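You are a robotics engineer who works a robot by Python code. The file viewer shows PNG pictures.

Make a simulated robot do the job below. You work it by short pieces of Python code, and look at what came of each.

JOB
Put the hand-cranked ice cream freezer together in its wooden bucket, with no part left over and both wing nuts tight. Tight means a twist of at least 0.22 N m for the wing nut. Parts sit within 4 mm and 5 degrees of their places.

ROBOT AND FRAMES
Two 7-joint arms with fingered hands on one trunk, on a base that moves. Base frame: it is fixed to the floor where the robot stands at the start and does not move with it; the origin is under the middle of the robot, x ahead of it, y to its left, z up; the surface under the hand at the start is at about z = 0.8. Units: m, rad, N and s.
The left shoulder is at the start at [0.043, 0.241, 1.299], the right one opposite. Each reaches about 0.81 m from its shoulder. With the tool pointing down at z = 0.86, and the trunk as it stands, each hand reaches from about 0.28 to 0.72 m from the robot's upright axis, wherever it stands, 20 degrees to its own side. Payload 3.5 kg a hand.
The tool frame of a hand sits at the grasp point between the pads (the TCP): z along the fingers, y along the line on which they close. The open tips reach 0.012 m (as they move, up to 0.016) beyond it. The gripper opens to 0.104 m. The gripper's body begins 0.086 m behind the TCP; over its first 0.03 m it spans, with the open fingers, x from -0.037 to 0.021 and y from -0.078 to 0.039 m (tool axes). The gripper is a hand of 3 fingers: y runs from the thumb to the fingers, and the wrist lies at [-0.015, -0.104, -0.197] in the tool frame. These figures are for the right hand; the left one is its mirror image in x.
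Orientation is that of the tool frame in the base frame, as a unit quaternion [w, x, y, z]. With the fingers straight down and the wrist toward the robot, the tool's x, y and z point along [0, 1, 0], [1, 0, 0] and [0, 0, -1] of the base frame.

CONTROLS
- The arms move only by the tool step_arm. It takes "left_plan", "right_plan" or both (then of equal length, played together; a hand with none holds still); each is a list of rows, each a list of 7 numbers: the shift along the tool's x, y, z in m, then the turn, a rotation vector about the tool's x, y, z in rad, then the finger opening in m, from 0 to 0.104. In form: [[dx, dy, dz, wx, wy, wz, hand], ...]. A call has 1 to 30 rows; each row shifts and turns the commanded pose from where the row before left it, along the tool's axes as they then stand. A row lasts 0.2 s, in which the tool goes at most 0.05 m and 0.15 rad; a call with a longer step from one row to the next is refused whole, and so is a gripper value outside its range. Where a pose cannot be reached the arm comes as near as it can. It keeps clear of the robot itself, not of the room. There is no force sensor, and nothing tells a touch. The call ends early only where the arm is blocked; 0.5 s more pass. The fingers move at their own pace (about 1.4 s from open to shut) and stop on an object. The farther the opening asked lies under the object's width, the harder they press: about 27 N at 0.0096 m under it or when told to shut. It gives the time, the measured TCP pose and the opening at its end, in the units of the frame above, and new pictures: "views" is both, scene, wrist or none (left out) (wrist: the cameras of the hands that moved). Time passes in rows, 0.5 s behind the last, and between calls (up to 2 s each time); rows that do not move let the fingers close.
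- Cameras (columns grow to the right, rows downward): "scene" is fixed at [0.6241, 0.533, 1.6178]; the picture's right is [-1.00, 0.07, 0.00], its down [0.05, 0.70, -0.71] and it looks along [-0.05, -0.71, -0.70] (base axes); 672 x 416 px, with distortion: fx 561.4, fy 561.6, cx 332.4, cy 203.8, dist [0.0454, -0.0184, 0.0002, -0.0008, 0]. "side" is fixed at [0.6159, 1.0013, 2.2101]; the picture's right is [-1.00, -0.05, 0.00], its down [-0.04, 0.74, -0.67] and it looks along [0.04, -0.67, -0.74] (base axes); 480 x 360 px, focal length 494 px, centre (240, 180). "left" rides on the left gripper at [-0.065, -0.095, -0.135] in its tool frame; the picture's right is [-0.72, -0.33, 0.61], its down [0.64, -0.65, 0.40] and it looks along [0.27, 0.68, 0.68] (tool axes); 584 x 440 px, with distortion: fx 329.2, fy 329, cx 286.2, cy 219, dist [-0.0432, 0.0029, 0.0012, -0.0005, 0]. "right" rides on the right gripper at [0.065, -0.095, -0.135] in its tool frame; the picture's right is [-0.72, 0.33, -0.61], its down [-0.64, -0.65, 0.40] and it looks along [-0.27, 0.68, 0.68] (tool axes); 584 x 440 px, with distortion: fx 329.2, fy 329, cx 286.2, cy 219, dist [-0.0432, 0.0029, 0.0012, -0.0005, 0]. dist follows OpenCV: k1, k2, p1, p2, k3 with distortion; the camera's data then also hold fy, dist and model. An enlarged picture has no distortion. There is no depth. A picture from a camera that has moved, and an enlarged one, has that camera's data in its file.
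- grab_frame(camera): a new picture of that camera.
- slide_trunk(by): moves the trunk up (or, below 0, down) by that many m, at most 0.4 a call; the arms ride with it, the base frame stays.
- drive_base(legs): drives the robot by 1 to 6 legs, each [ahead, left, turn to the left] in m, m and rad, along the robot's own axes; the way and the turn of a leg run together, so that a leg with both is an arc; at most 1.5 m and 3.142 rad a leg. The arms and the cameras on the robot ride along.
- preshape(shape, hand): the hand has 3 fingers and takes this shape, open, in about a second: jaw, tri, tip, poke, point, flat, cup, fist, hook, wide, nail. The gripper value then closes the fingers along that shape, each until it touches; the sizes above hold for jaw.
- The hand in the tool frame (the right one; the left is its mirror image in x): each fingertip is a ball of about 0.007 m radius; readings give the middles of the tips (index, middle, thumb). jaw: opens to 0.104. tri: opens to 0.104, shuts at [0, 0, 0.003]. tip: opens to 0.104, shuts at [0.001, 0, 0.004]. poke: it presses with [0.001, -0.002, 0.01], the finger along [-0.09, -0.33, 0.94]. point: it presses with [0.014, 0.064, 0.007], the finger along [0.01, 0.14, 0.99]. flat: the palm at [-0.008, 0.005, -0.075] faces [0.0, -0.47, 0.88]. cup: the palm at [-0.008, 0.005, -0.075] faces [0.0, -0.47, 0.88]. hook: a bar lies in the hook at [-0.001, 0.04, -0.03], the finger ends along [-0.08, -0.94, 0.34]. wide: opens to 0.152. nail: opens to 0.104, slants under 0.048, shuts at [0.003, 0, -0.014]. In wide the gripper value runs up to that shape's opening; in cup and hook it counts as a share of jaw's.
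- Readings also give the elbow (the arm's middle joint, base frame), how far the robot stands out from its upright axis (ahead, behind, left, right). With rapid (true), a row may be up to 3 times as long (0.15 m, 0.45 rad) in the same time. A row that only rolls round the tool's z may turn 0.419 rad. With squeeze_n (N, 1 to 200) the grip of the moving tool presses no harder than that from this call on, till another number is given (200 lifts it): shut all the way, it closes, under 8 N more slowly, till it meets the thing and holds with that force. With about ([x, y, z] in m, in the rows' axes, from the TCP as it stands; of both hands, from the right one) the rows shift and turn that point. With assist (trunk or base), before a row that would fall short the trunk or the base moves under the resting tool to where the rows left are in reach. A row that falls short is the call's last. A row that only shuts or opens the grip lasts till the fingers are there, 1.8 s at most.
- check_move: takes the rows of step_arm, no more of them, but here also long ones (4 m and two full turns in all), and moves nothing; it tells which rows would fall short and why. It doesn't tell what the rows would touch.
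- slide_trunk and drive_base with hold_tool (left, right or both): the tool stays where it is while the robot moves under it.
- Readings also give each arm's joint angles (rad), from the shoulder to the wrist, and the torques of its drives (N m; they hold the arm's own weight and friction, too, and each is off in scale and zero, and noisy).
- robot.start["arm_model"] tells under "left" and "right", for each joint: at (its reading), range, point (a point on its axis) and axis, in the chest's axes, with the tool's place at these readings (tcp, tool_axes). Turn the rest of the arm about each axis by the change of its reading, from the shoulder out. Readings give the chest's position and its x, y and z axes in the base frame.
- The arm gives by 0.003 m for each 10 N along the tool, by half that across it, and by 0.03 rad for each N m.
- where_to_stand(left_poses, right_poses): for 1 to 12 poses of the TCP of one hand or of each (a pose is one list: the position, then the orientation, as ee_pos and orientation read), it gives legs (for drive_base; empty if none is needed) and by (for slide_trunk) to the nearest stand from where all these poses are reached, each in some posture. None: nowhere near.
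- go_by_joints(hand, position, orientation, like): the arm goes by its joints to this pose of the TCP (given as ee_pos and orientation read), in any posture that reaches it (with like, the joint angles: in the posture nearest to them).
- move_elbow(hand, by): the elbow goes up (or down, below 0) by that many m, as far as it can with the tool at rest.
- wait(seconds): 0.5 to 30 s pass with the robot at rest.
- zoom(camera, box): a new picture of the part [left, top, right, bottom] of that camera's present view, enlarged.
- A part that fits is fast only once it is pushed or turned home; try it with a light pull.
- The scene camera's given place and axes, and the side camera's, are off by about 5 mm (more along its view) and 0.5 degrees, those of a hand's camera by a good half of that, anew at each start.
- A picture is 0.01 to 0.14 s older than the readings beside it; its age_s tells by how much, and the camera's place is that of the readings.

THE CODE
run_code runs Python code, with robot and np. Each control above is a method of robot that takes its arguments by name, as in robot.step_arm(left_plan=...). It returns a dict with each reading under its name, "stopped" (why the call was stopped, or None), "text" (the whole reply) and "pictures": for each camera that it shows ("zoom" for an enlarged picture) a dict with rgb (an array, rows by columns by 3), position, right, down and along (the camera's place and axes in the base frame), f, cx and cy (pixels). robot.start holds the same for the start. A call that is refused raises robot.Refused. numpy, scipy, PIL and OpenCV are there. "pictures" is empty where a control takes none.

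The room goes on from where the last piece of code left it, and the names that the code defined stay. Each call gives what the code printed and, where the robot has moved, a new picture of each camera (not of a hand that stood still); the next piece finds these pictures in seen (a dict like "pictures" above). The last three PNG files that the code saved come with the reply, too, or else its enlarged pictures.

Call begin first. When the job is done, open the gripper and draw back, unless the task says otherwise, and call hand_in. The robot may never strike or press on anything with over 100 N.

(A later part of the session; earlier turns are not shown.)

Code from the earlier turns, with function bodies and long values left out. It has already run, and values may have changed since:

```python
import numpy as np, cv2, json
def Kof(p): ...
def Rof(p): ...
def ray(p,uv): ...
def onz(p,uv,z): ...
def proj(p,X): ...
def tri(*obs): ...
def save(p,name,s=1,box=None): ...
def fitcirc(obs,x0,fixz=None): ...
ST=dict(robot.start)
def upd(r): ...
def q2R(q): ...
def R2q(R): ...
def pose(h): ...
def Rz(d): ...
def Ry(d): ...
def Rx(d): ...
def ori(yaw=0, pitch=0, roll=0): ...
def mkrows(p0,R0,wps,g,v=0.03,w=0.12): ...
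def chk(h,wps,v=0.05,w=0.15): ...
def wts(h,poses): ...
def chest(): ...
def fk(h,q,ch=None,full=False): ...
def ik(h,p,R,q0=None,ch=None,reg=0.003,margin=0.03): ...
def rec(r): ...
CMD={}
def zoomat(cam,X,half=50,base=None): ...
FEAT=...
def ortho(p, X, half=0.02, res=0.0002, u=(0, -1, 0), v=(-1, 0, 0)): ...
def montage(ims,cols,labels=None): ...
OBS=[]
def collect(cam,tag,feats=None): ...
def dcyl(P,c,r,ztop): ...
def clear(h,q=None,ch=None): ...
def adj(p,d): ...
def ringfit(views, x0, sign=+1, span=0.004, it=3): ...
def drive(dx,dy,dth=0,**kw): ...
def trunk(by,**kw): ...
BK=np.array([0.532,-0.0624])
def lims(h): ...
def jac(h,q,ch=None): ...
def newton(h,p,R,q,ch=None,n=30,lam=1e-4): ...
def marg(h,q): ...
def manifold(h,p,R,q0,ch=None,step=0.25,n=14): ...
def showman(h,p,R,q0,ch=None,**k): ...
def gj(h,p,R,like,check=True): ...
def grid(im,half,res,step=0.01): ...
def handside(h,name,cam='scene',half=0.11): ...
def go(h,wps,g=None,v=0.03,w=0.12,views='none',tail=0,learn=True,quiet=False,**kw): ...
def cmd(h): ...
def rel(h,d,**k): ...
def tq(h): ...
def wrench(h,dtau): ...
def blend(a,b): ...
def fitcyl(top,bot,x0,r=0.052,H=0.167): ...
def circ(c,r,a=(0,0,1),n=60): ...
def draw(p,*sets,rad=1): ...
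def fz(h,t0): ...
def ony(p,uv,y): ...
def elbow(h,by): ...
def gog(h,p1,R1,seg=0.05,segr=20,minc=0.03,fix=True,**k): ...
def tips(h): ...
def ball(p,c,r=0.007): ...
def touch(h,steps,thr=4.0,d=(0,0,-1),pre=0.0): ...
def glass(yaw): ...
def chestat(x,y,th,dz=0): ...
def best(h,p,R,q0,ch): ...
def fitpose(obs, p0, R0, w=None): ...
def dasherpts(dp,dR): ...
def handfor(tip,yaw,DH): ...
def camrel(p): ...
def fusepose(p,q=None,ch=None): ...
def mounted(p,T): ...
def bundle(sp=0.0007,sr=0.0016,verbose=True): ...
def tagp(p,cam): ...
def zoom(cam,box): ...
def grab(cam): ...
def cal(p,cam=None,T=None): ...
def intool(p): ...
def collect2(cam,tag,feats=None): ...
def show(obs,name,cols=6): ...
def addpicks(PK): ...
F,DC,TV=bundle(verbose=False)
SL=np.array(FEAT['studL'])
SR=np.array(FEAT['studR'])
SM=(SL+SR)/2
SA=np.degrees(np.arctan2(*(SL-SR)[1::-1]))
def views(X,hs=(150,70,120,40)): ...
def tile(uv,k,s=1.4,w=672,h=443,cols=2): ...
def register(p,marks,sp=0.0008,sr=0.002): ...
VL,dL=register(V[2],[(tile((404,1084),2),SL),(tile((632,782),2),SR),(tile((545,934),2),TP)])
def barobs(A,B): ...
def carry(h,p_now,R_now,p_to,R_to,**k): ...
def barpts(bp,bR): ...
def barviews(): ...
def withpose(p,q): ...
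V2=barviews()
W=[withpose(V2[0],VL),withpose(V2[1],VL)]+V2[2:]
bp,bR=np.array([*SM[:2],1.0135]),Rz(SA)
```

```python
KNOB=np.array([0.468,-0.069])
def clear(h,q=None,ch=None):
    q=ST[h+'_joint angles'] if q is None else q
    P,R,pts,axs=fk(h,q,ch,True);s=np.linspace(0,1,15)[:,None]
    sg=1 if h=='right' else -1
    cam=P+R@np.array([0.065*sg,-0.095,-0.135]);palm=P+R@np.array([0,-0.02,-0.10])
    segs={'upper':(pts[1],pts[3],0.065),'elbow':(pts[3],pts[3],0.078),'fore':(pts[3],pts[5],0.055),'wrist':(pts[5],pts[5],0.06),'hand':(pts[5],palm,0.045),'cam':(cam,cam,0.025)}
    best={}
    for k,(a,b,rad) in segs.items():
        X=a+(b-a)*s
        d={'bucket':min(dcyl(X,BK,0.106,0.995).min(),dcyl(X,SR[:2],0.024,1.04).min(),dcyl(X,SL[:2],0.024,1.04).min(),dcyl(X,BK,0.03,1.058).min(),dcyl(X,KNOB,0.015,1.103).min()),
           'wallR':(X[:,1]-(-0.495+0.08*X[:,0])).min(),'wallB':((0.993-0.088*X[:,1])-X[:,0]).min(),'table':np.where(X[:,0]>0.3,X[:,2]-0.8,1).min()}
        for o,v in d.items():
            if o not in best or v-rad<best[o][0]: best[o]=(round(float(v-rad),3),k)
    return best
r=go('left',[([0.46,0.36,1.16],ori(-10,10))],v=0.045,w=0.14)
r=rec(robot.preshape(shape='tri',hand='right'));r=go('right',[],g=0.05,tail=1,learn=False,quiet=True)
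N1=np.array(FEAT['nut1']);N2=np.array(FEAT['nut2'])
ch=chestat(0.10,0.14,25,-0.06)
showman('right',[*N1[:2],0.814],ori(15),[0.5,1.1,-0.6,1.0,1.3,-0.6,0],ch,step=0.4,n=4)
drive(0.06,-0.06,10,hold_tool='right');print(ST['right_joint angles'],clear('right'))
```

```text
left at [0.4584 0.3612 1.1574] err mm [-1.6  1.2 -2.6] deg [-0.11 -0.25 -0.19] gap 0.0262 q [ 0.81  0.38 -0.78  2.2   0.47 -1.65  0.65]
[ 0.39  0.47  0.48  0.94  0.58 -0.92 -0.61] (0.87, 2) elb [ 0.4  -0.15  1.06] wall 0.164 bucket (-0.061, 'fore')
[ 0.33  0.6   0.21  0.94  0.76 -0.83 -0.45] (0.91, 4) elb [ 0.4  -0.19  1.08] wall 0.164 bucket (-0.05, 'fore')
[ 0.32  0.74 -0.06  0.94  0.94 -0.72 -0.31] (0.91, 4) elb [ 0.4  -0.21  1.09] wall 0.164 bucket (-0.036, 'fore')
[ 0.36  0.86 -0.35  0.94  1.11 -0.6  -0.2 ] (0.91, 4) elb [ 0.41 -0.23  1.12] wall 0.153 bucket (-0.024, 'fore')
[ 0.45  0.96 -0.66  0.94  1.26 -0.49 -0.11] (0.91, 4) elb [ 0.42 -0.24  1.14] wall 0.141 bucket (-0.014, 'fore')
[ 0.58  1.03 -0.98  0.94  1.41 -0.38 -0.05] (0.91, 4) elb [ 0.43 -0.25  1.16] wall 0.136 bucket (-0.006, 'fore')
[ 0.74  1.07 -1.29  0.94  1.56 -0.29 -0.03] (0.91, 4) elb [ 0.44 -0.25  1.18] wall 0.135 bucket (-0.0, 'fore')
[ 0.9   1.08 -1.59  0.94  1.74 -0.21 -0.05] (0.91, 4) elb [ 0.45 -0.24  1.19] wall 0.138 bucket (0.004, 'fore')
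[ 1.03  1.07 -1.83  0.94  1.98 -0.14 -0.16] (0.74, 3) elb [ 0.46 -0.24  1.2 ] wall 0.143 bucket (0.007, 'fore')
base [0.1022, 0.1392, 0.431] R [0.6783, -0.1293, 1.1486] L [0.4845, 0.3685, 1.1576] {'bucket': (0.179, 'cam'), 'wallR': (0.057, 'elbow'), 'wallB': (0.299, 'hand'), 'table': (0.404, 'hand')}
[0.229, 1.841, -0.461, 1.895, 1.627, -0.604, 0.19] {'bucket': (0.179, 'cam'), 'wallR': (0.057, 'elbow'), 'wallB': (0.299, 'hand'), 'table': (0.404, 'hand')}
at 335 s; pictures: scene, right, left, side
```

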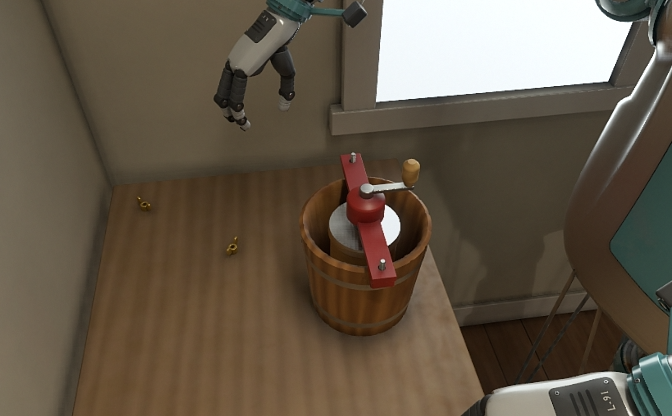

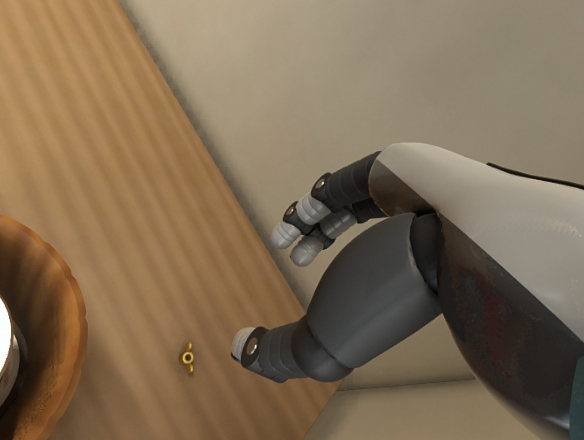

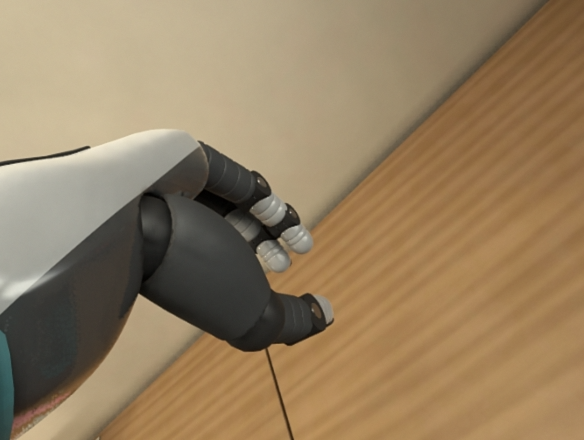

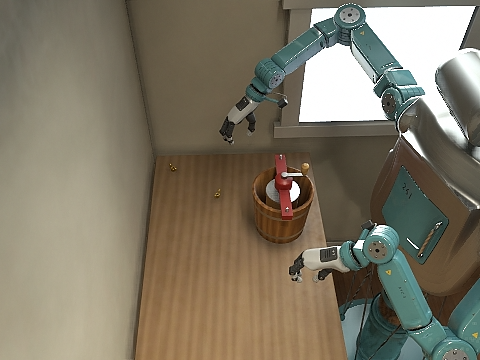

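```python
def chestfor(x,y,th,z):
    zs=[1.20,1.262,1.30,1.36,1.382,1.472,1.6];tl=np.interp(z,zs,[0.125,0.0866,0.0644,0.038,0.030,0.0097,0]);of=np.interp(z,zs,[0.05,0.033,0.022,0.015,0.0115,0.005,0.001])
    return np.array([x+of*np.cos(np.radians(th)),y+of*np.sin(np.radians(th)),z]),Rz(th)@Ry(np.degrees(np.arcsin(tl)))
def evalst(h,p,R,st,seed=[0.6,1.1,-0.9,1.0,1.5,-0.6,-0.3]):
    ch=chestfor(*st);M=[q for q in manifold(h,p,R,seed,ch,step=0.45,n=3) if marg(h,q)[0]>0.1 and -1.7<q[2]<-0.2]
    if not M: return None
    cs=[clear(h,q,ch) for q in M]
    return [(round(float(q[2]),1),c['bucket'][0],c['bucket'][1][:2],c['wallR'][0]) for q,c in zip(M,cs)],'q4 %.2f q5 %.1f q6 %.1f'%tuple(M[len(M)//2][3:6])
for st in[(0.16,0.10,35,1.36),(0.175,0.10,50,1.36),(0.175,0.10,50,1.42),(0.175,0.05,50,1.40),(0.175,0.04,60,1.40)]:
    for yw in(10,25):
        print(st,yw,evalst('right',[*N1[:2],0.814],ori(yw),st))
ims=[ortho(adj(OBS[i]['p'],DC['right']),FEAT[OBS[i]['feat']],0.026,0.00013) for i in(47,54,48,1)]
save(montage([grid(i,0.026,0.00013,0.005) for i in ims],4),'m.png')
```

```text
(0.16, 0.1, 35, 1.36) 10 ([(-0.3, 0.009, 'fo', 0.093), (-0.5, 0.012, 'ca', 0.089), (-0.8, 0.012, 'ca', 0.09), (-1.0, 0.012, 'ca', 0.093), (-1.3, 0.012, 'ca', 0.098)], 'q4 1.26 q5 0.2 q6 -0.3')
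(0.16, 0.1, 35, 1.36) 25 ([(-0.3, 0.021, 'ca', 0.094), (-0.6, 0.021, 'ca', 0.091), (-0.9, 0.021, 'ca', 0.093), (-1.0, 0.021, 'ca', 0.094), (-1.0, 0.021, 'ca', 0.095), (-1.0, 0.021, 'ca', 0.095)], 'q4 1.16 q5 1.2 q6 -0.0')
(0.175, 0.1, 50, 1.36) 10 ([(-0.3, 0.012, 'ca', 0.116)], 'q4 1.39 q5 -0.6 q6 -0.3')
(0.175, 0.1, 50, 1.36) 25 ([(-0.3, 0.021, 'ca', 0.116), (-0.6, 0.021, 'ca', 0.13), (-1.0, 0.021, 'ca', 0.141), (-1.3, 0.021, 'ca', 0.147), (-1.6, 0.021, 'ca', 0.147)], 'q4 1.28 q5 1.8 q6 0.4')
(0.175, 0.1, 50, 1.42) 10 ([(-0.2, 0.012, 'ca', 0.136)], 'q4 1.07 q5 -0.6 q6 -0.1')
(0.175, 0.1, 50, 1.42) 25 ([(-0.3, 0.021, 'ca', 0.141), (-0.5, 0.021, 'ca', 0.143), (-0.6, 0.021, 'ca', 0.146), (-0.9, 0.021, 'ca', 0.147), (-1.2, 0.021, 'ca', 0.147), (-1.6, 0.021, 'ca', 0.147)], 'q4 0.93 q5 1.3 q6 0.3')
(0.175, 0.05, 50, 1.4) 10 ([(-0.2, 0.012, 'ca', 0.082), (-0.4, 0.012, 'ca', 0.086), (-0.7, 0.012, 'ca', 0.094)], 'q4 1.29 q5 -0.4 q6 -0.3')
(0.175, 0.05, 50, 1.4) 25 ([(-0.2, 0.021, 'ca', 0.082)], 'q4 1.20 q5 -0.3 q6 -0.1')
(0.175, 0.04, 60, 1.4) 10 ([(-0.4, 0.012, 'ca', 0.112)], 'q4 1.31 q5 -0.7 q6 -0.4')
(0.175, 0.04, 60, 1.4) 25 None
at 335 s; pictures: m.png
```

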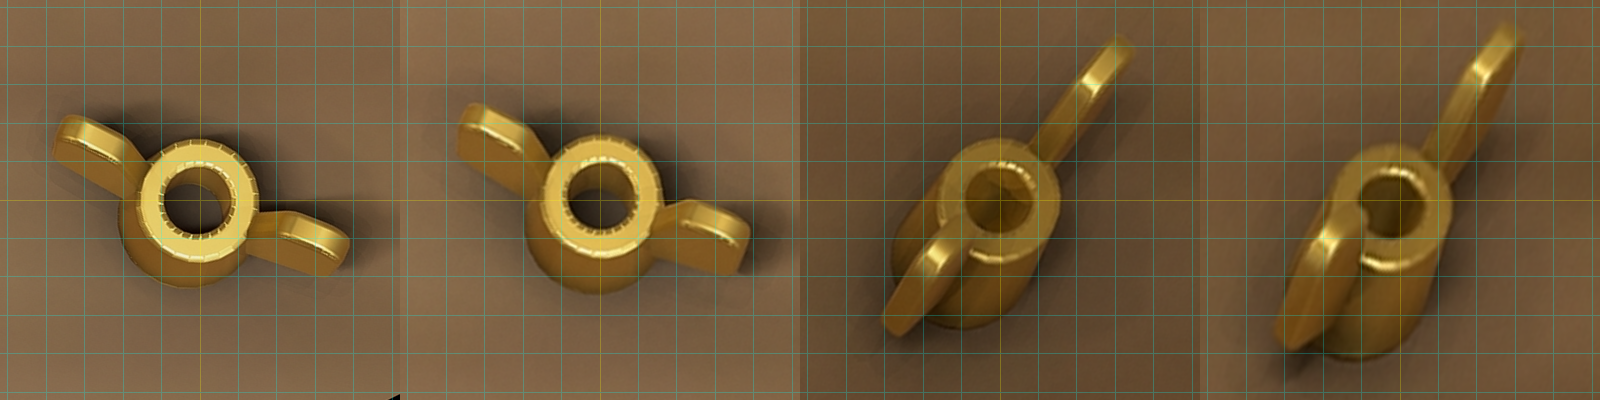

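```python
ok=gog('right',[0.80,-0.12,1.05],ori(30),seg=0.06)
drive(0,0,14)
x,y,th=ST['robot x, y, heading'];drive(0.165-x,0.10-y)
r=rec(robot.preshape(shape='tip',hand='right'));r=go('right',[],g=0.034,tail=1,learn=False,quiet=True)
ok=gog('right',[0.83,-0.12,0.98],ori(30),seg=0.06)
if ok: ok=gog('right',[N1[0]+0.015,N1[1]-0.01,0.92],ori(22),seg=0.04)
```

```text
right at [ 0.7996 -0.1211  1.0499] err mm [-0.4 -1.1 -0.1] deg [-0.1   0.06 -0.  ] gap 0.05 q [ 0.64  1.   -0.37  1.2   1.18 -1.04 -0.26]
{'bucket': (0.131, 'elbow'), 'wallR': (0.137, 'elbow'), 'wallB': (0.178, 'hand'), 'table': (0.304, 'hand')} elbow [0.4421, -0.2434, 1.2368]
base [0.1017, 0.1352, 0.665] R [0.8413, 0.0511, 1.0522] L [0.4185, 0.4515, 1.1575] {'bucket': (0.079, 'elbow'), 'wallR': (0.222, 'elbow'), 'wallB': (0.118, 'hand'), 'table': (0.305, 'hand')}
base [0.1609, 0.1054, 0.666] R [0.9028, 0.017, 1.0507] L [0.4795, 0.4179, 1.1571] {'bucket': (0.117, 'elbow'), 'wallR': (0.183, 'elbow'), 'wallB': (0.059, 'hand'), 'table': (0.305, 'hand')}
right at [ 0.8298 -0.1207  0.9799] err mm [-0.2 -0.7 -0.1] deg [-0.06 -0.1  -0.1 ] gap 0.0356 q [-0.48  1.38  0.1   1.51  1.35 -0.5   0.1 ]
{'bucket': (0.121, 'cam'), 'wallR': (0.076, 'elbow'), 'wallB': (0.148, 'hand'), 'table': (0.236, 'hand')} elbow [0.5207, -0.3011, 1.299]
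right at [ 0.7793 -0.1868  0.9195] err mm [ 0.8 -0.2 -0.5] deg [ 0.19 -0.13  0.02] gap 0.0356 q [-0.78  1.17  0.33  1.53  1.15 -0.41  0.19]
{'bucket': (0.061, 'cam'), 'wallR': (0.055, 'elbow'), 'wallB': (0.204, 'hand'), 'table': (0.174, 'hand')} elbow [0.4622, -0.3213, 1.262]
at 349 s; pictures: scene, right, left, side
```

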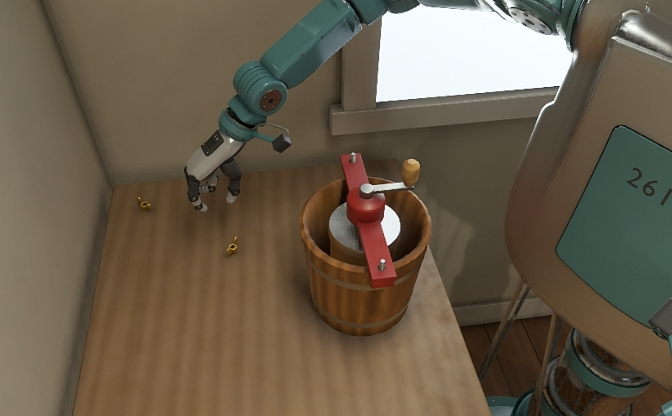

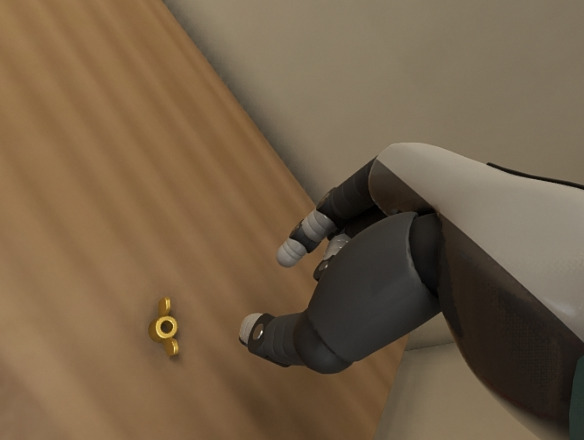

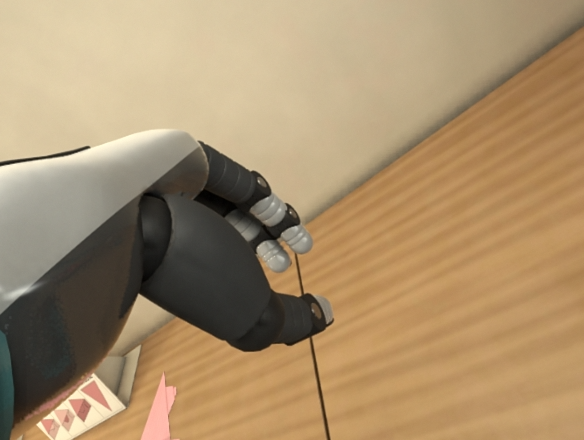

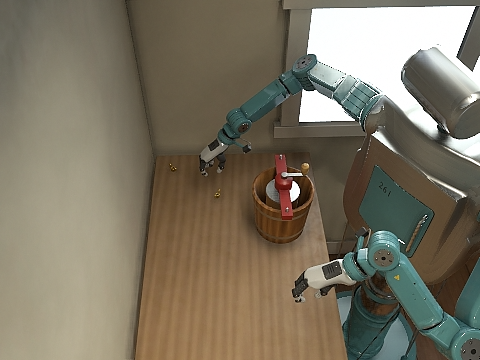

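```python
print(chk('right',[([*N1[:2],0.86],ori(22)),([*N1[:2],0.813],ori(22))]))
ok=gog('right',[*N1[:2],0.86],ori(22),seg=0.03,v=0.015,minc=0.02)
if ok: ok=gog('right',[*N1[:2],0.83],ori(22),seg=0.015,v=0.008,minc=0.02)
def nutpts(c,ang,a=(0,0,1)):
    # c: centre of the hub's top
    u=np.array([np.cos(np.radians(ang)),np.sin(np.radians(ang)),0]);a=np.array(a,float)
    return np.vstack([circ(c,0.008,a,30),circ(c,0.0044,a,16),circ(c-a*0.011,0.0095,a,30)]+[c+a*0.007+u*s for s in(-0.02,-0.016,-0.012,0.012,0.016,0.02)])
zr=cal(zoomat('right',N1+[0,0,0.008],55));zs=cal(zoomat('scene',N1+[0,0,0.008],35))
save(montage([draw(p,nutpts(N1,68),np.vstack([ball(p,c) for c in tips('right')[[0,2]]])) for p in(zr,zs)],2),'v.png',1.4);print(ST['right_fingertips'])
```

```text
every row is in reach
right fingertips at the last pose, as now bent (base frame): [[0.785, -0.167, 0.81], [0.763, -0.186, 0.861], [0.74, -0.186, 0.811]]
right at [ 0.7638 -0.1764  0.8601] err mm [0.3 0.2 0.1] deg [0.16 0.03 0.02] gap 0.0356 q [-0.55  1.05  0.09  1.42  1.03 -0.36  0.18]
{'bucket': (0.019, 'cam'), 'wallR': (0.072, 'elbow'), 'wallB': (0.219, 'hand'), 'table': (0.115, 'hand')} elbow [0.4535, -0.3071, 1.2207]
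right at [ 0.7625 -0.1772  0.8304] err mm [-1.  -0.6  0.4] deg [-0.41  0.    0.02] gap 0.0356 q [-0.42  1.01 -0.04  1.3   1.07 -0.31  0.09]
{'bucket': (0.019, 'cam'), 'wallR': (0.086, 'elbow'), 'wallB': (0.218, 'hand'), 'table': (0.086, 'hand')} elbow [0.4615, -0.2934, 1.1982]
[[-0.0008, 0.0242, 0.0041], [-0.009, -0.0043, -0.0468], [-0.0001, -0.0242, 0.0027]]
at 354 s; pictures: scene, right, side, v.png
```

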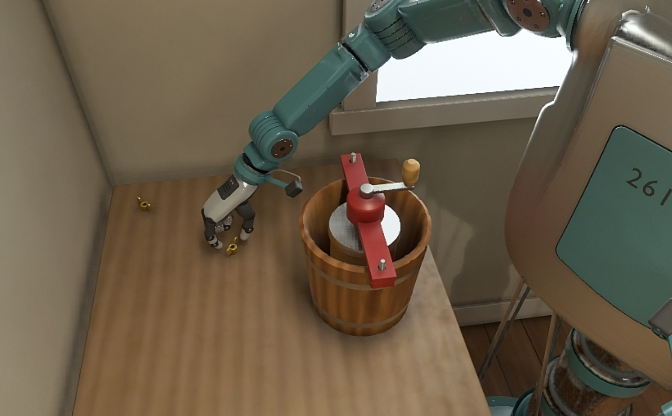

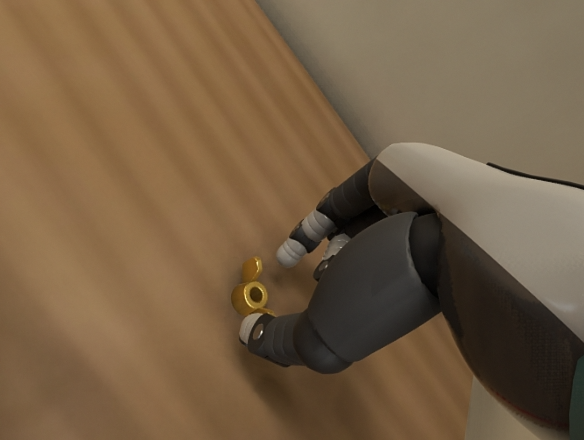

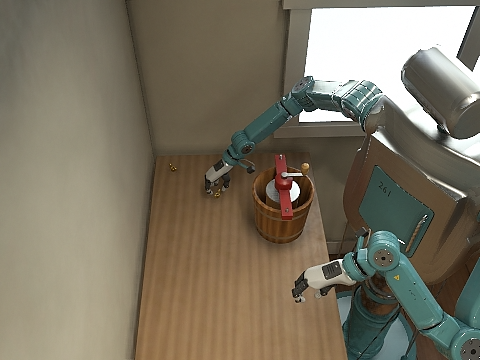

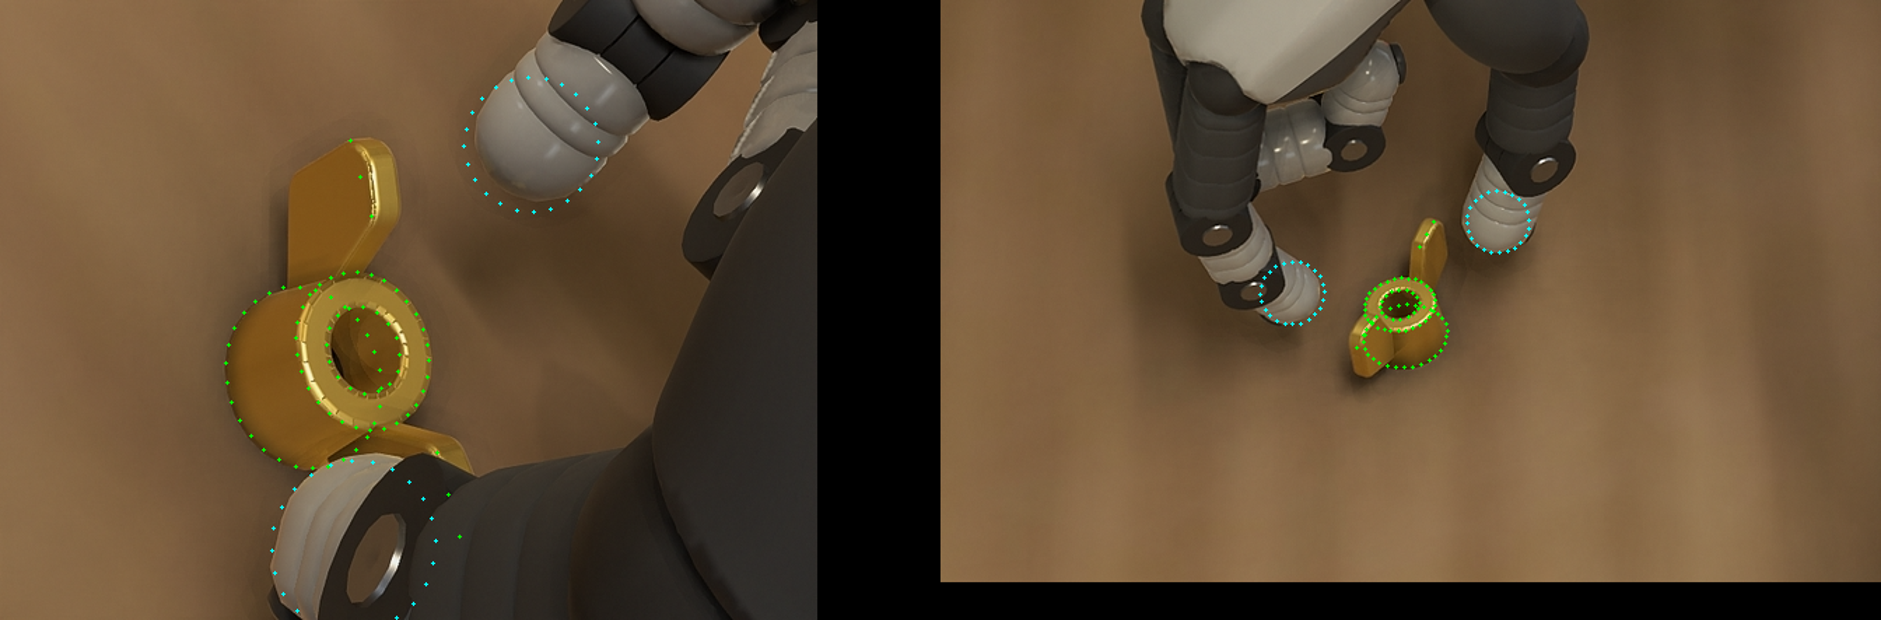

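```python
r=go('right',[([*N1[:2],0.819],ori(22))],v=0.005)
touch('right',[0.003,0.0015,0.0015,0.001],2.0);print(clear('right'))
zr0=zoomat('right',N1,45);zr=cal(zr0);zs=cal(zoomat('scene',N1+[0,0,0.008],35));T=zr['T']
print('nut in tool',T[1].T@(N1-T[0])*1000)
save(montage([draw(p,nutpts(N1,68),np.vstack([ball(p,c) for c in (T[0]+np.array(ST['right_fingertips'])@T[1].T)[[0,2]]])) for p in(zr,zs)],2),'v.png',1.4);print(ST['right_fingertips'])
```

```text
right at [ 0.7633 -0.177   0.819 ] err mm [-0.2 -0.4  0. ] deg [-0.25  0.03  0.02] gap 0.0356 q [-0.36  1.   -0.1   1.25  1.12 -0.29  0.04]
[ 0.7635 -0.1767  0.816 ] [ 0.765  -0.1775  0.817 ] [ 0.3  0.2 -0.5] 0.0356
[ 0.7635 -0.1767  0.8145] [ 0.7649 -0.1767  0.8155] [ 0.5  0.1 -0.9] 0.0356
[ 0.7635 -0.1767  0.813 ] [ 0.7631 -0.1765  0.8134] [ 0.2  0.  -0.1] 0.0356
[ 0.7635 -0.1767  0.812 ] [ 0.7641 -0.1756  0.8117] [ 2.7  0.9 -3.1] 0.0356
{'bucket': (0.019, 'cam'), 'wallR': (0.096, 'elbow'), 'wallB': (0.218, 'hand'), 'table': (0.067, 'hand')}
nut in tool [ 0.6205 -0.783  -0.1469]
[[-0.0008, 0.0242, 0.0041], [-0.009, -0.0043, -0.0468], [-0.0001, -0.0242, 0.0027]]
at 357 s; pictures: scene, right, side, v.png
```

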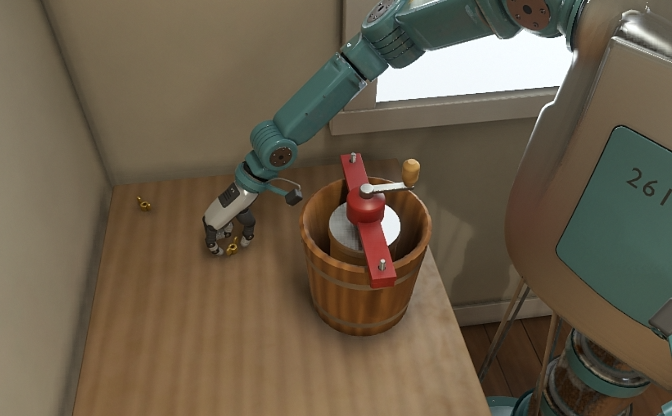

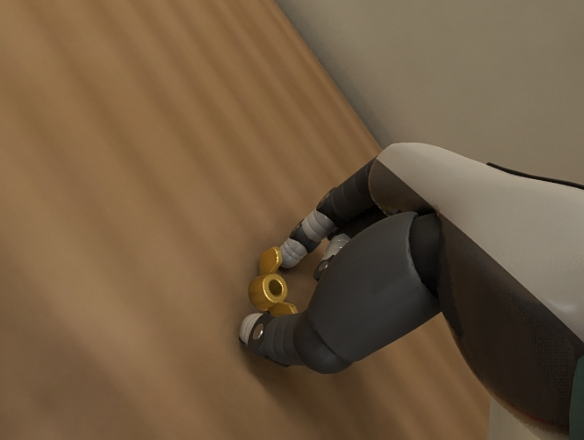

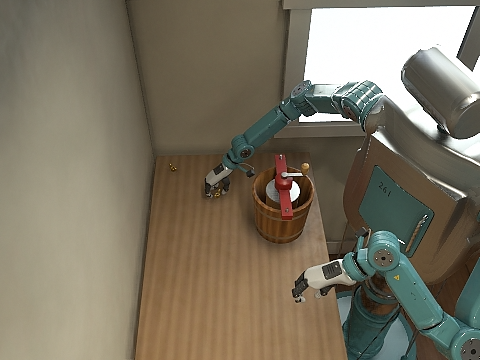

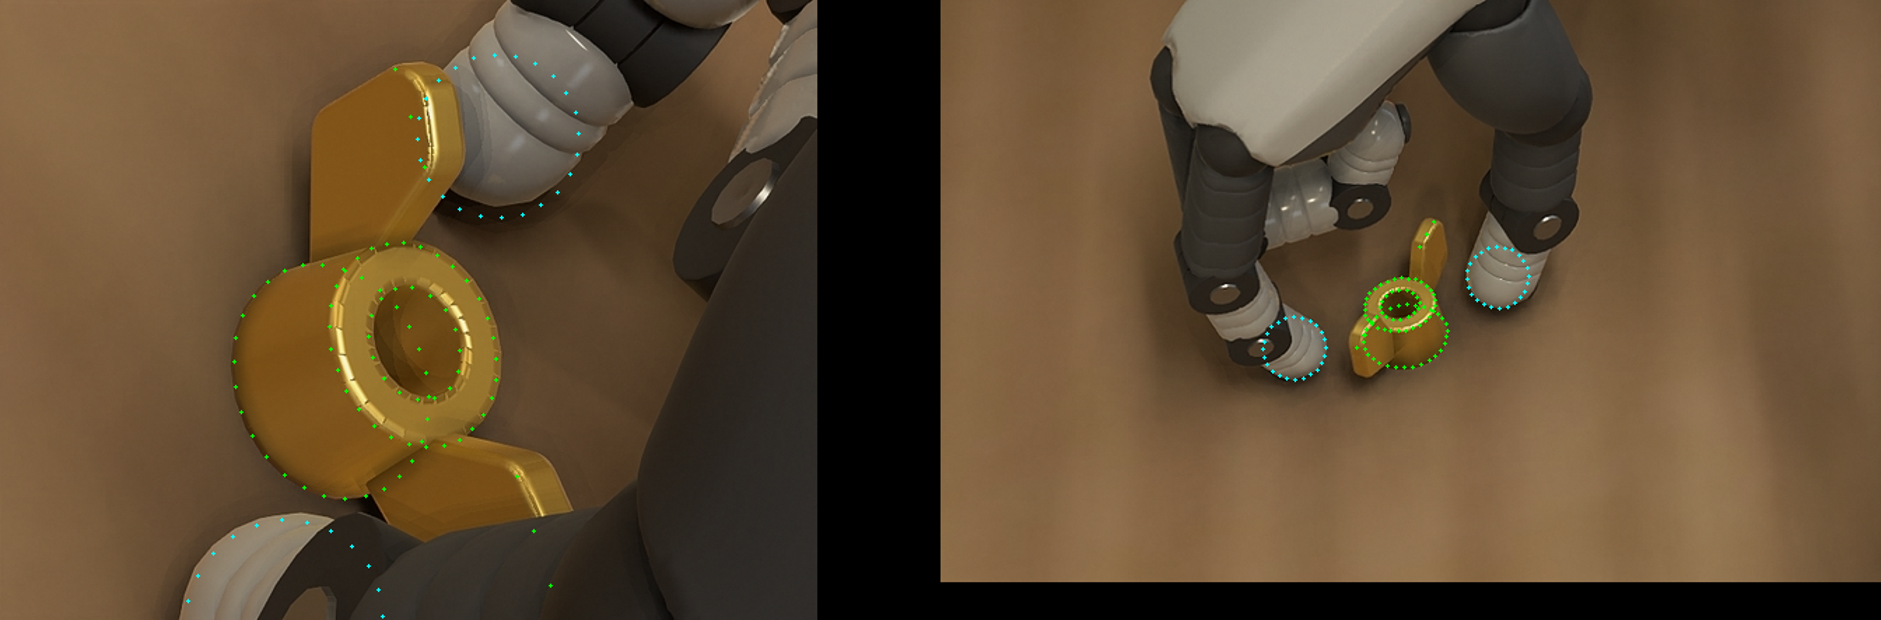

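```python
p,R=cmd('right');r=rel('right',R[:,0]*0.0004-R[:,1]*0.0005,learn=False,quiet=True)
r=go('right',[],g=0.0,tail=3,learn=False,squeeze_n=6);print(ST['right_fingertips'])
b0=zoom('right',[215,235,335,325])
r=rel('right',[0,0,0.024],v=0.008,learn=False);print(ST['right_fingertips'])
b1=zoom('right',[215,235,335,325]);zs=zoomat('scene',pose('right')[0],35)
save(montage([b0['rgb'],b1['rgb'],zs['rgb']],3),'v.png',0.95)
```

```text
right at [ 0.7628 -0.1758  0.8126] err mm [-0.1  0.7  0.6] deg [-0.36 -0.   -0.08] gap 0.0103 q [-0.34  0.99 -0.12  1.22  1.13 -0.28  0.02]
[[0.0009, 0.0096, 0.0041], [-0.0094, -0.0031, -0.0526], [0.0002, -0.0172, 0.0029]]
right at [ 0.7652 -0.1751  0.8364] err mm [2.3 1.4 0.4] deg [-0.36 -0.    0.01] gap 0.0093 q [-0.43  1.02 -0.02  1.32  1.05 -0.33  0.12]
[[0.001, 0.011, 0.0046], [-0.0082, -0.0025, -0.0595], [-0.0001, -0.0158, 0.0037]]
at 361 s; pictures: scene, right, side, v.png
```

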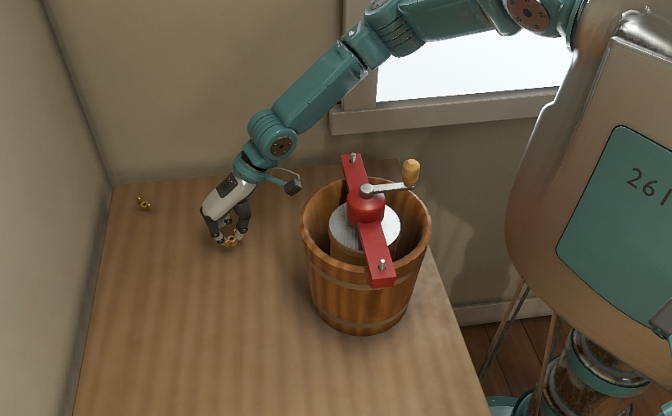

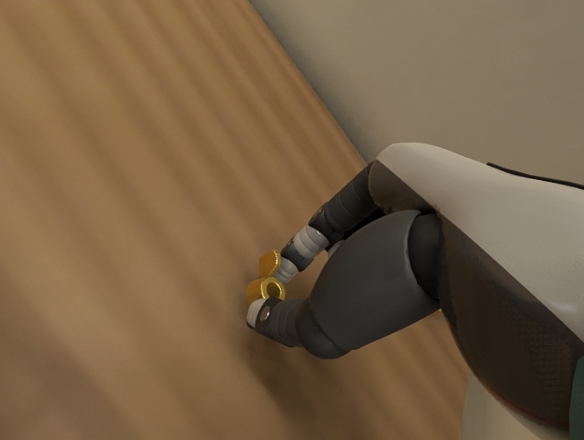

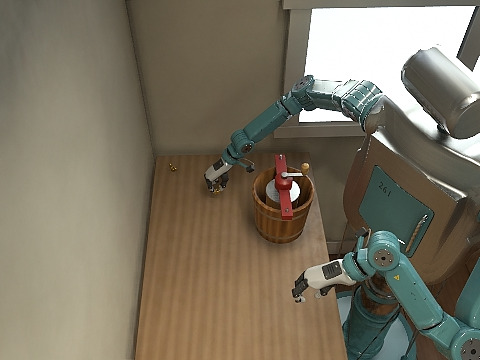

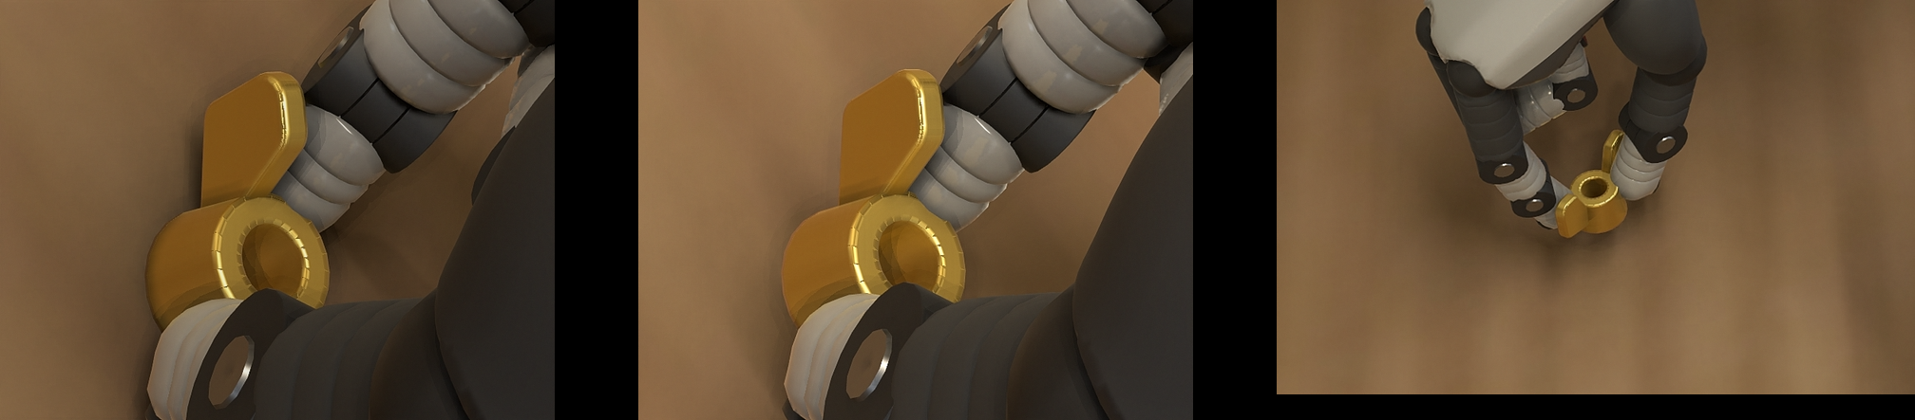

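```python
ok=gog('right',[0.785,-0.18,0.90],ori(22),seg=0.04,minc=0.02)
ok=gog('right',[0.84,-0.10,0.98],ori(25),seg=0.06)
ok=gog('right',[0.85,0.05,1.02],ori(30),seg=0.08)
for st in[(0.04,0.20,15,1.38),(0.0,0.20,15,1.40),(0.0,0.28,5,1.40),(0.03,0.25,0,1.42)]:
    ch=chestfor(*st);print(st);q=np.array([0.5,1.0,-0.4,1.6,1.7,-1.2,-1.0])
    for yw in(110,80,40,0,-40,-70,-90):
        b=best('right',[*SL[:2],1.03],ori(yw),q,ch)
        if b: q=b[0];print('  ',yw,b,clear('right',q,ch)['wallR'][0],clear('right',q,ch)['bucket'])
```

```text
right at [ 0.7842 -0.1795  0.8981] err mm [-0.8  0.5 -1.9] deg [0.   0.   0.02] gap 0.0093 q [-0.61  1.17  0.14  1.45  1.13 -0.37  0.2 ]
{'bucket': (0.048, 'cam'), 'wallR': (0.066, 'elbow'), 'wallB': (0.198, 'hand'), 'table': (0.154, 'hand')} elbow [0.4734, -0.3156, 1.2507]
right at [ 0.8399 -0.1018  0.9797] err mm [-0.1 -1.8 -0.3] deg [-0.1   0.06 -0.09] gap 0.0093 q [-0.22  1.28 -0.02  1.52  1.1  -0.65  0.3 ]
{'bucket': (0.124, 'cam'), 'wallR': (0.086, 'elbow'), 'wallB': (0.136, 'hand'), 'table': (0.235, 'hand')} elbow [0.5231, -0.2874, 1.2642]
right at [0.8505 0.0541 1.0195] err mm [ 0.5  4.1 -0.5] deg [-0.17 -0.3  -0.  ] gap 0.0092 q [ 0.42  0.98 -0.34  1.56  0.8  -1.05  0.36]
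{'bucket': (0.087, 'elbow'), 'wallR': (0.17, 'elbow'), 'wallB': (0.113, 'hand'), 'table': (0.273, 'hand')} elbow [0.5589, -0.2019, 1.2059]
(0.04, 0.2, 15, 1.38)
   110 (array([ 1.06,  0.98, -1.28,  1.5 ,  1.93, -1.17, -1.35]), (0.84, 6)) 0.181 (0.04, 'cam')
   80 (array([ 0.44,  0.89, -0.48,  1.76,  1.39, -1.21, -0.74]), (0.76, 4)) 0.178 (0.044, 'hand')
   40 (array([ 0.13,  0.41,  0.02,  2.04,  0.62, -1.48, -0.21]), (0.47, 4)) 0.273 (0.044, 'hand')
   0 (array([ 0.11, -0.  ,  0.05,  2.15, -0.13, -1.59,  0.16]), (0.37, 4)) 0.39 (0.047, 'hand')
   -40 (array([ 0.21, -0.08, -0.12,  2.01, -0.63, -1.79,  0.81]), (0.21, 6)) 0.395 (0.047, 'hand')
   -70 (array([ 0.34, -0.22, -0.06,  1.79, -0.93, -1.95,  1.17]), (0.06, 6)) 0.395 (0.044, 'hand')
   -90 (array([ 0.47, -0.43,  0.19,  1.62, -1.2 , -1.92,  1.36]), (-0.02, 2)) 0.395 (0.043, 'hand')
(0.0, 0.2, 15, 1.4)
   110 (array([ 1.1 ,  0.85, -1.33,  1.21,  1.98, -1.22, -1.5 ]), (0.79, 6)) 0.215 (0.038, 'cam')
   80 (array([ 0.77,  0.95, -0.94,  1.52,  1.61, -0.99, -0.86]), (1.0, 4)) 0.183 (0.045, 'hand')
   40 (array([ 0.25,  0.59, -0.19,  1.84,  0.73, -1.26, -0.11]), (0.68, 4)) 0.239 (0.046, 'hand')
   0 (array([ 0.34,  0.67, -0.51,  1.95,  0.26, -1.43,  0.88]), (0.56, 4)) 0.229 (0.043, 'hand')
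   -40 (array([ 1.18,  0.76, -1.61,  1.81,  0.63, -1.66,  2.1 ]), (0.35, 6)) 0.24 (0.044, 'hand')
   -70 (array([ 1.54,  0.53, -2.07,  1.58,  1.17, -1.6 ,  2.65]), (0.36, 7)) 0.306 (0.046, 'hand')
   -90 (array([ 1.37,  0.51, -1.8 ,  1.38,  1.19, -1.81,  2.77]), (0.2, 6)) 0.313 (0.045, 'hand')
(0.0, 0.28, 5, 1.4)
   110 (array([ 1.29,  0.63, -1.63,  0.83,  2.21, -1.33, -1.82]), (0.65, 5)) 0.303 (0.036, 'cam')
   80 (array([ 1.05,  0.84, -1.25,  1.23,  1.87, -1.04, -1.17]), (0.97, 6)) 0.25 (0.043, 'hand')
   40 (array([ 0.52,  0.77, -0.54,  1.63,  1.01, -1.06, -0.21]), (0.89, 4)) 0.257 (0.048, 'hand')
   0 (array([ 0.42,  0.63, -0.5 ,  1.81,  0.37, -1.31,  0.65]), (0.7, 6)) 0.29 (0.043, 'hand')
   -40 (array([ 1.22,  0.74, -1.64,  1.72,  0.62, -1.5 ,  1.93]), (0.51, 6)) 0.275 (0.042, 'hand')
   -70 (array([ 1.57,  0.48, -2.13,  1.49,  1.14, -1.48,  2.47]), (0.43, 3)) 0.34 (0.044, 'hand')
   -90 (array([ 1.52,  0.4 , -2.06,  1.28,  1.3 , -1.6 ,  2.62]), (0.38, 7)) 0.364 (0.046, 'hand')
(0.03, 0.25, 0, 1.42)
   110 (array([ 1.19,  0.51, -1.46,  0.88,  2.02, -1.32, -1.72]), (0.69, 6)) 0.279 (0.039, 'cam')
   80 (array([ 1.03,  0.71, -1.28,  1.27,  1.78, -0.99, -1.1 ]), (1.02, 6)) 0.229 (0.046, 'hand')
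   40 (array([ 0.5 ,  0.59, -0.57,  1.64,  0.86, -1.11, -0.2 ]), (0.87, 4)) 0.256 (0.045, 'hand')
   0 (array([ 0.6 ,  0.65, -0.88,  1.79,  0.35, -1.25,  0.89]), (0.72, 4)) 0.245 (0.045, 'hand')
   -40 (array([ 1.41,  0.52, -1.97,  1.68,  0.73, -1.41,  2.14]), (0.6, 6)) 0.273 (0.047, 'hand')
   -70 (array([ 1.46,  0.33, -2.03,  1.44,  1.07, -1.55,  2.5 ]), (0.45, 6)) 0.325 (0.047, 'hand')
   -90 (array([ 1.4 ,  0.25, -1.96,  1.22,  1.21, -1.67,  2.65]), (0.34, 6)) 0.35 (0.043, 'hand')
at 367 s; pictures: scene, right, side
```

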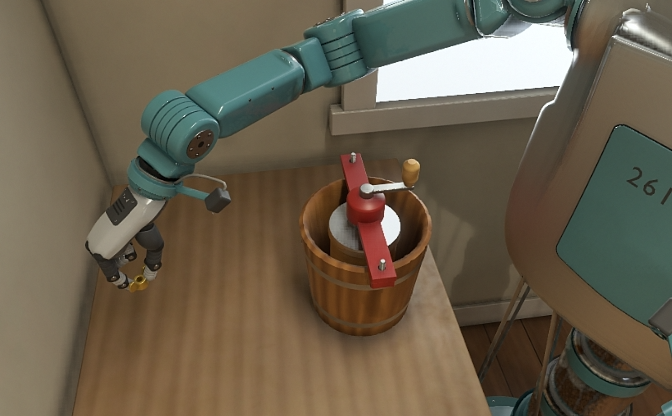

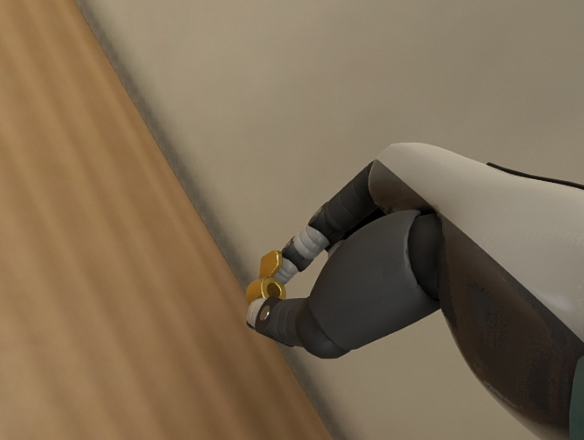

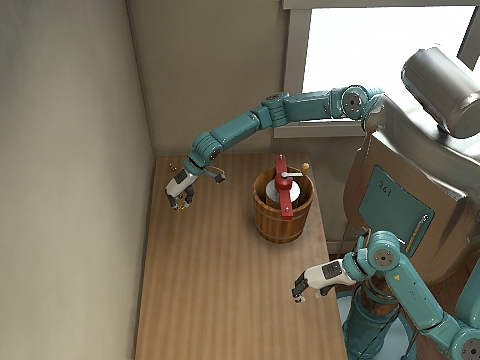

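```python
ok=gog('right',[0.80,0.16,1.12],ori(45),seg=0.08)
trunk(0.04)
x,y,th=ST['robot x, y, heading'];drive(0.01-x,0.26-y,8-np.degrees(th))
print(ST['right_joint angles'],ST['right_finger_gap'])
for h,wps in(('right',[([*SL[:2],1.10],ori(60)),([*SL[:2],1.04],ori(120)),([*SL[:2],1.04],ori(30)),([*SL[:2],1.04],ori(-60))]),):
    print(chk(h,wps))
```

```text
right at [0.7988 0.16   1.1213] err mm [-1.2  0.   1.3] deg [-0.04 -0.11  0.08] gap 0.0092 q [ 0.74  0.86 -0.44  1.71  0.87 -1.37  0.29]
{'bucket': (0.097, 'elbow'), 'wallR': (0.226, 'elbow'), 'wallB': (0.15, 'hand'), 'table': (0.34, 'elbow')} elbow [0.5936, -0.1438, 1.216]
chest [0.1704, 0.1089, 1.3987] [0.7864, 0.6173, -0.0248] [-0.494, 0.26] R [0.8011, 0.1582, 1.1607] L [0.4805, 0.4177, 1.1977] [0.58, 0.24, 0.384, 0.529]
base [0.0096, 0.2589, 0.15] R [0.5916, -0.0023, 1.1611] L [0.4401, 0.3789, 1.1982] {'bucket': (0.146, 'hand'), 'wallR': (0.237, 'elbow'), 'wallB': (0.376, 'hand'), 'table': (0.417, 'hand')}
[0.724, 0.822, -0.401, 1.688, 0.848, -1.393, 0.255] 0.0091
every row is in reach
right fingertips at the last pose, as now bent (base frame): [[0.527, 0.043, 1.035], [0.513, 0.049, 1.099], [0.514, 0.066, 1.037]]
at 373 s; pictures: scene, right, left, side
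```

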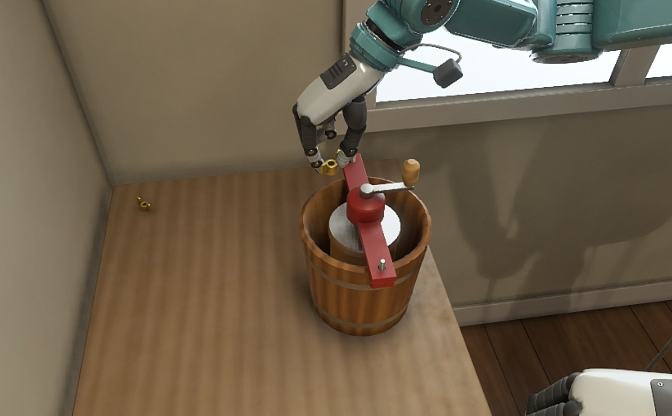

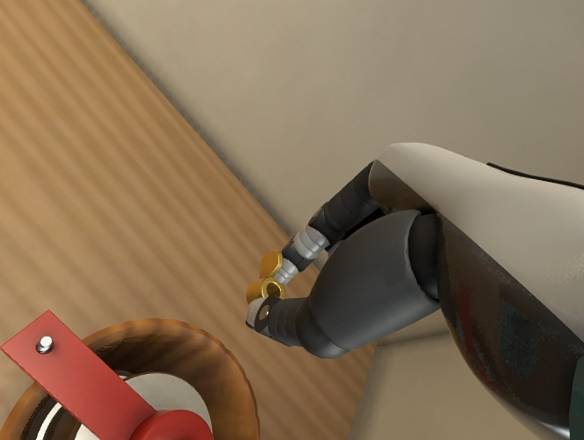

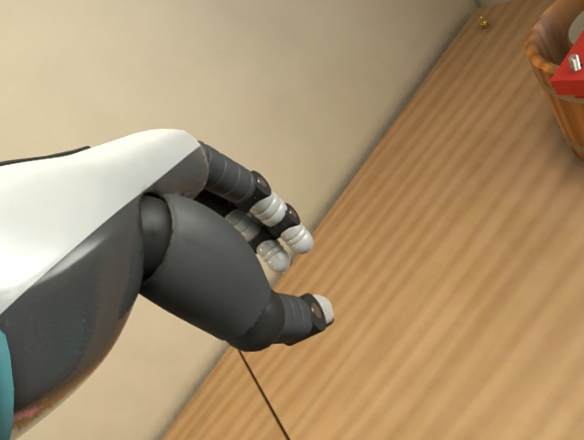

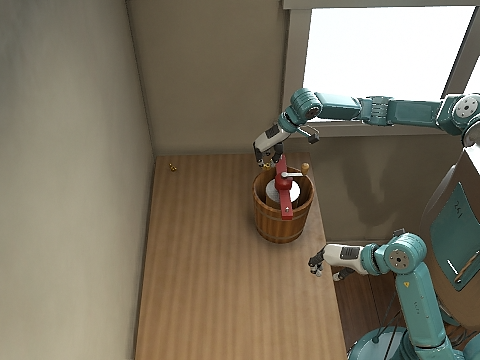

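```python
LP=(np.array([0.48,0.215,1.04]),ori(-20,46))
wps=[([0.46,0.30,1.12],ori(-15,30)),LP]
t=chk('left',wps);print(t)
if 'every row' in t: r=go('left',wps,v=0.04,w=0.14);print(clear('left'))
ok=gog('right',[SL[0],SL[1],1.10],ori(20),seg=0.06)
r=go('right',[([SL[0],SL[1],1.052],ori(20))],v=0.015)
X=SL+[0,0,0.012]
V=[cal(zoomat('right',X,50)),cal(zoomat('scene',X,35)),cal(zoomat('left',X,40)),cal(zoomat('side',X,30))]
T=V[0]['T'];NC0=T[0]+T[1]@np.array([0.0003,-0.002,0.0005])
save(montage([draw(p,nutpts(NC0,66),circ(SL,0.003,n=12)) for p in V],2),'v.png',1.4)
```

```text
every row is in reach
left fingertips at the last pose, as now bent (base frame): [[0.493, 0.201, 1.052], [0.499, 0.218, 1.052], [0.468, 0.22, 1.023]]
left at [0.4842 0.2137 1.0428] err mm [ 4.2 -1.3  2.8] deg [-0.13 -0.07  0.04] gap 0.0262 q [ 0.24  0.01 -0.94  1.53 -0.96 -0.49  1.14]
{'bucket': (0.163, 'hand'), 'wallR': (0.654, 'cam'), 'wallB': (0.523, 'hand'), 'table': (0.242, 'cam')}
right at [0.5195 0.0533 1.1033] err mm [-1.6  1.   3.3] deg [-0.13 -0.19  0.04] gap 0.0111 q [ 0.47  0.83 -0.44  1.97  0.73 -1.33  0.41]
{'bucket': (0.1, 'hand'), 'wallR': (0.233, 'elbow'), 'wallB': (0.442, 'hand'), 'table': (0.357, 'hand')} elbow [0.2204, -0.1664, 1.2175]
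right at [0.5217 0.0516 1.0511] err mm [ 0.6 -0.7 -0.9] deg [-0.16 -0.03  0.04] gap 0.0111 q [ 0.39  0.8  -0.46  1.89  0.66 -1.2   0.38]
at 378 s; pictures: scene, right, left, side, v.png
```

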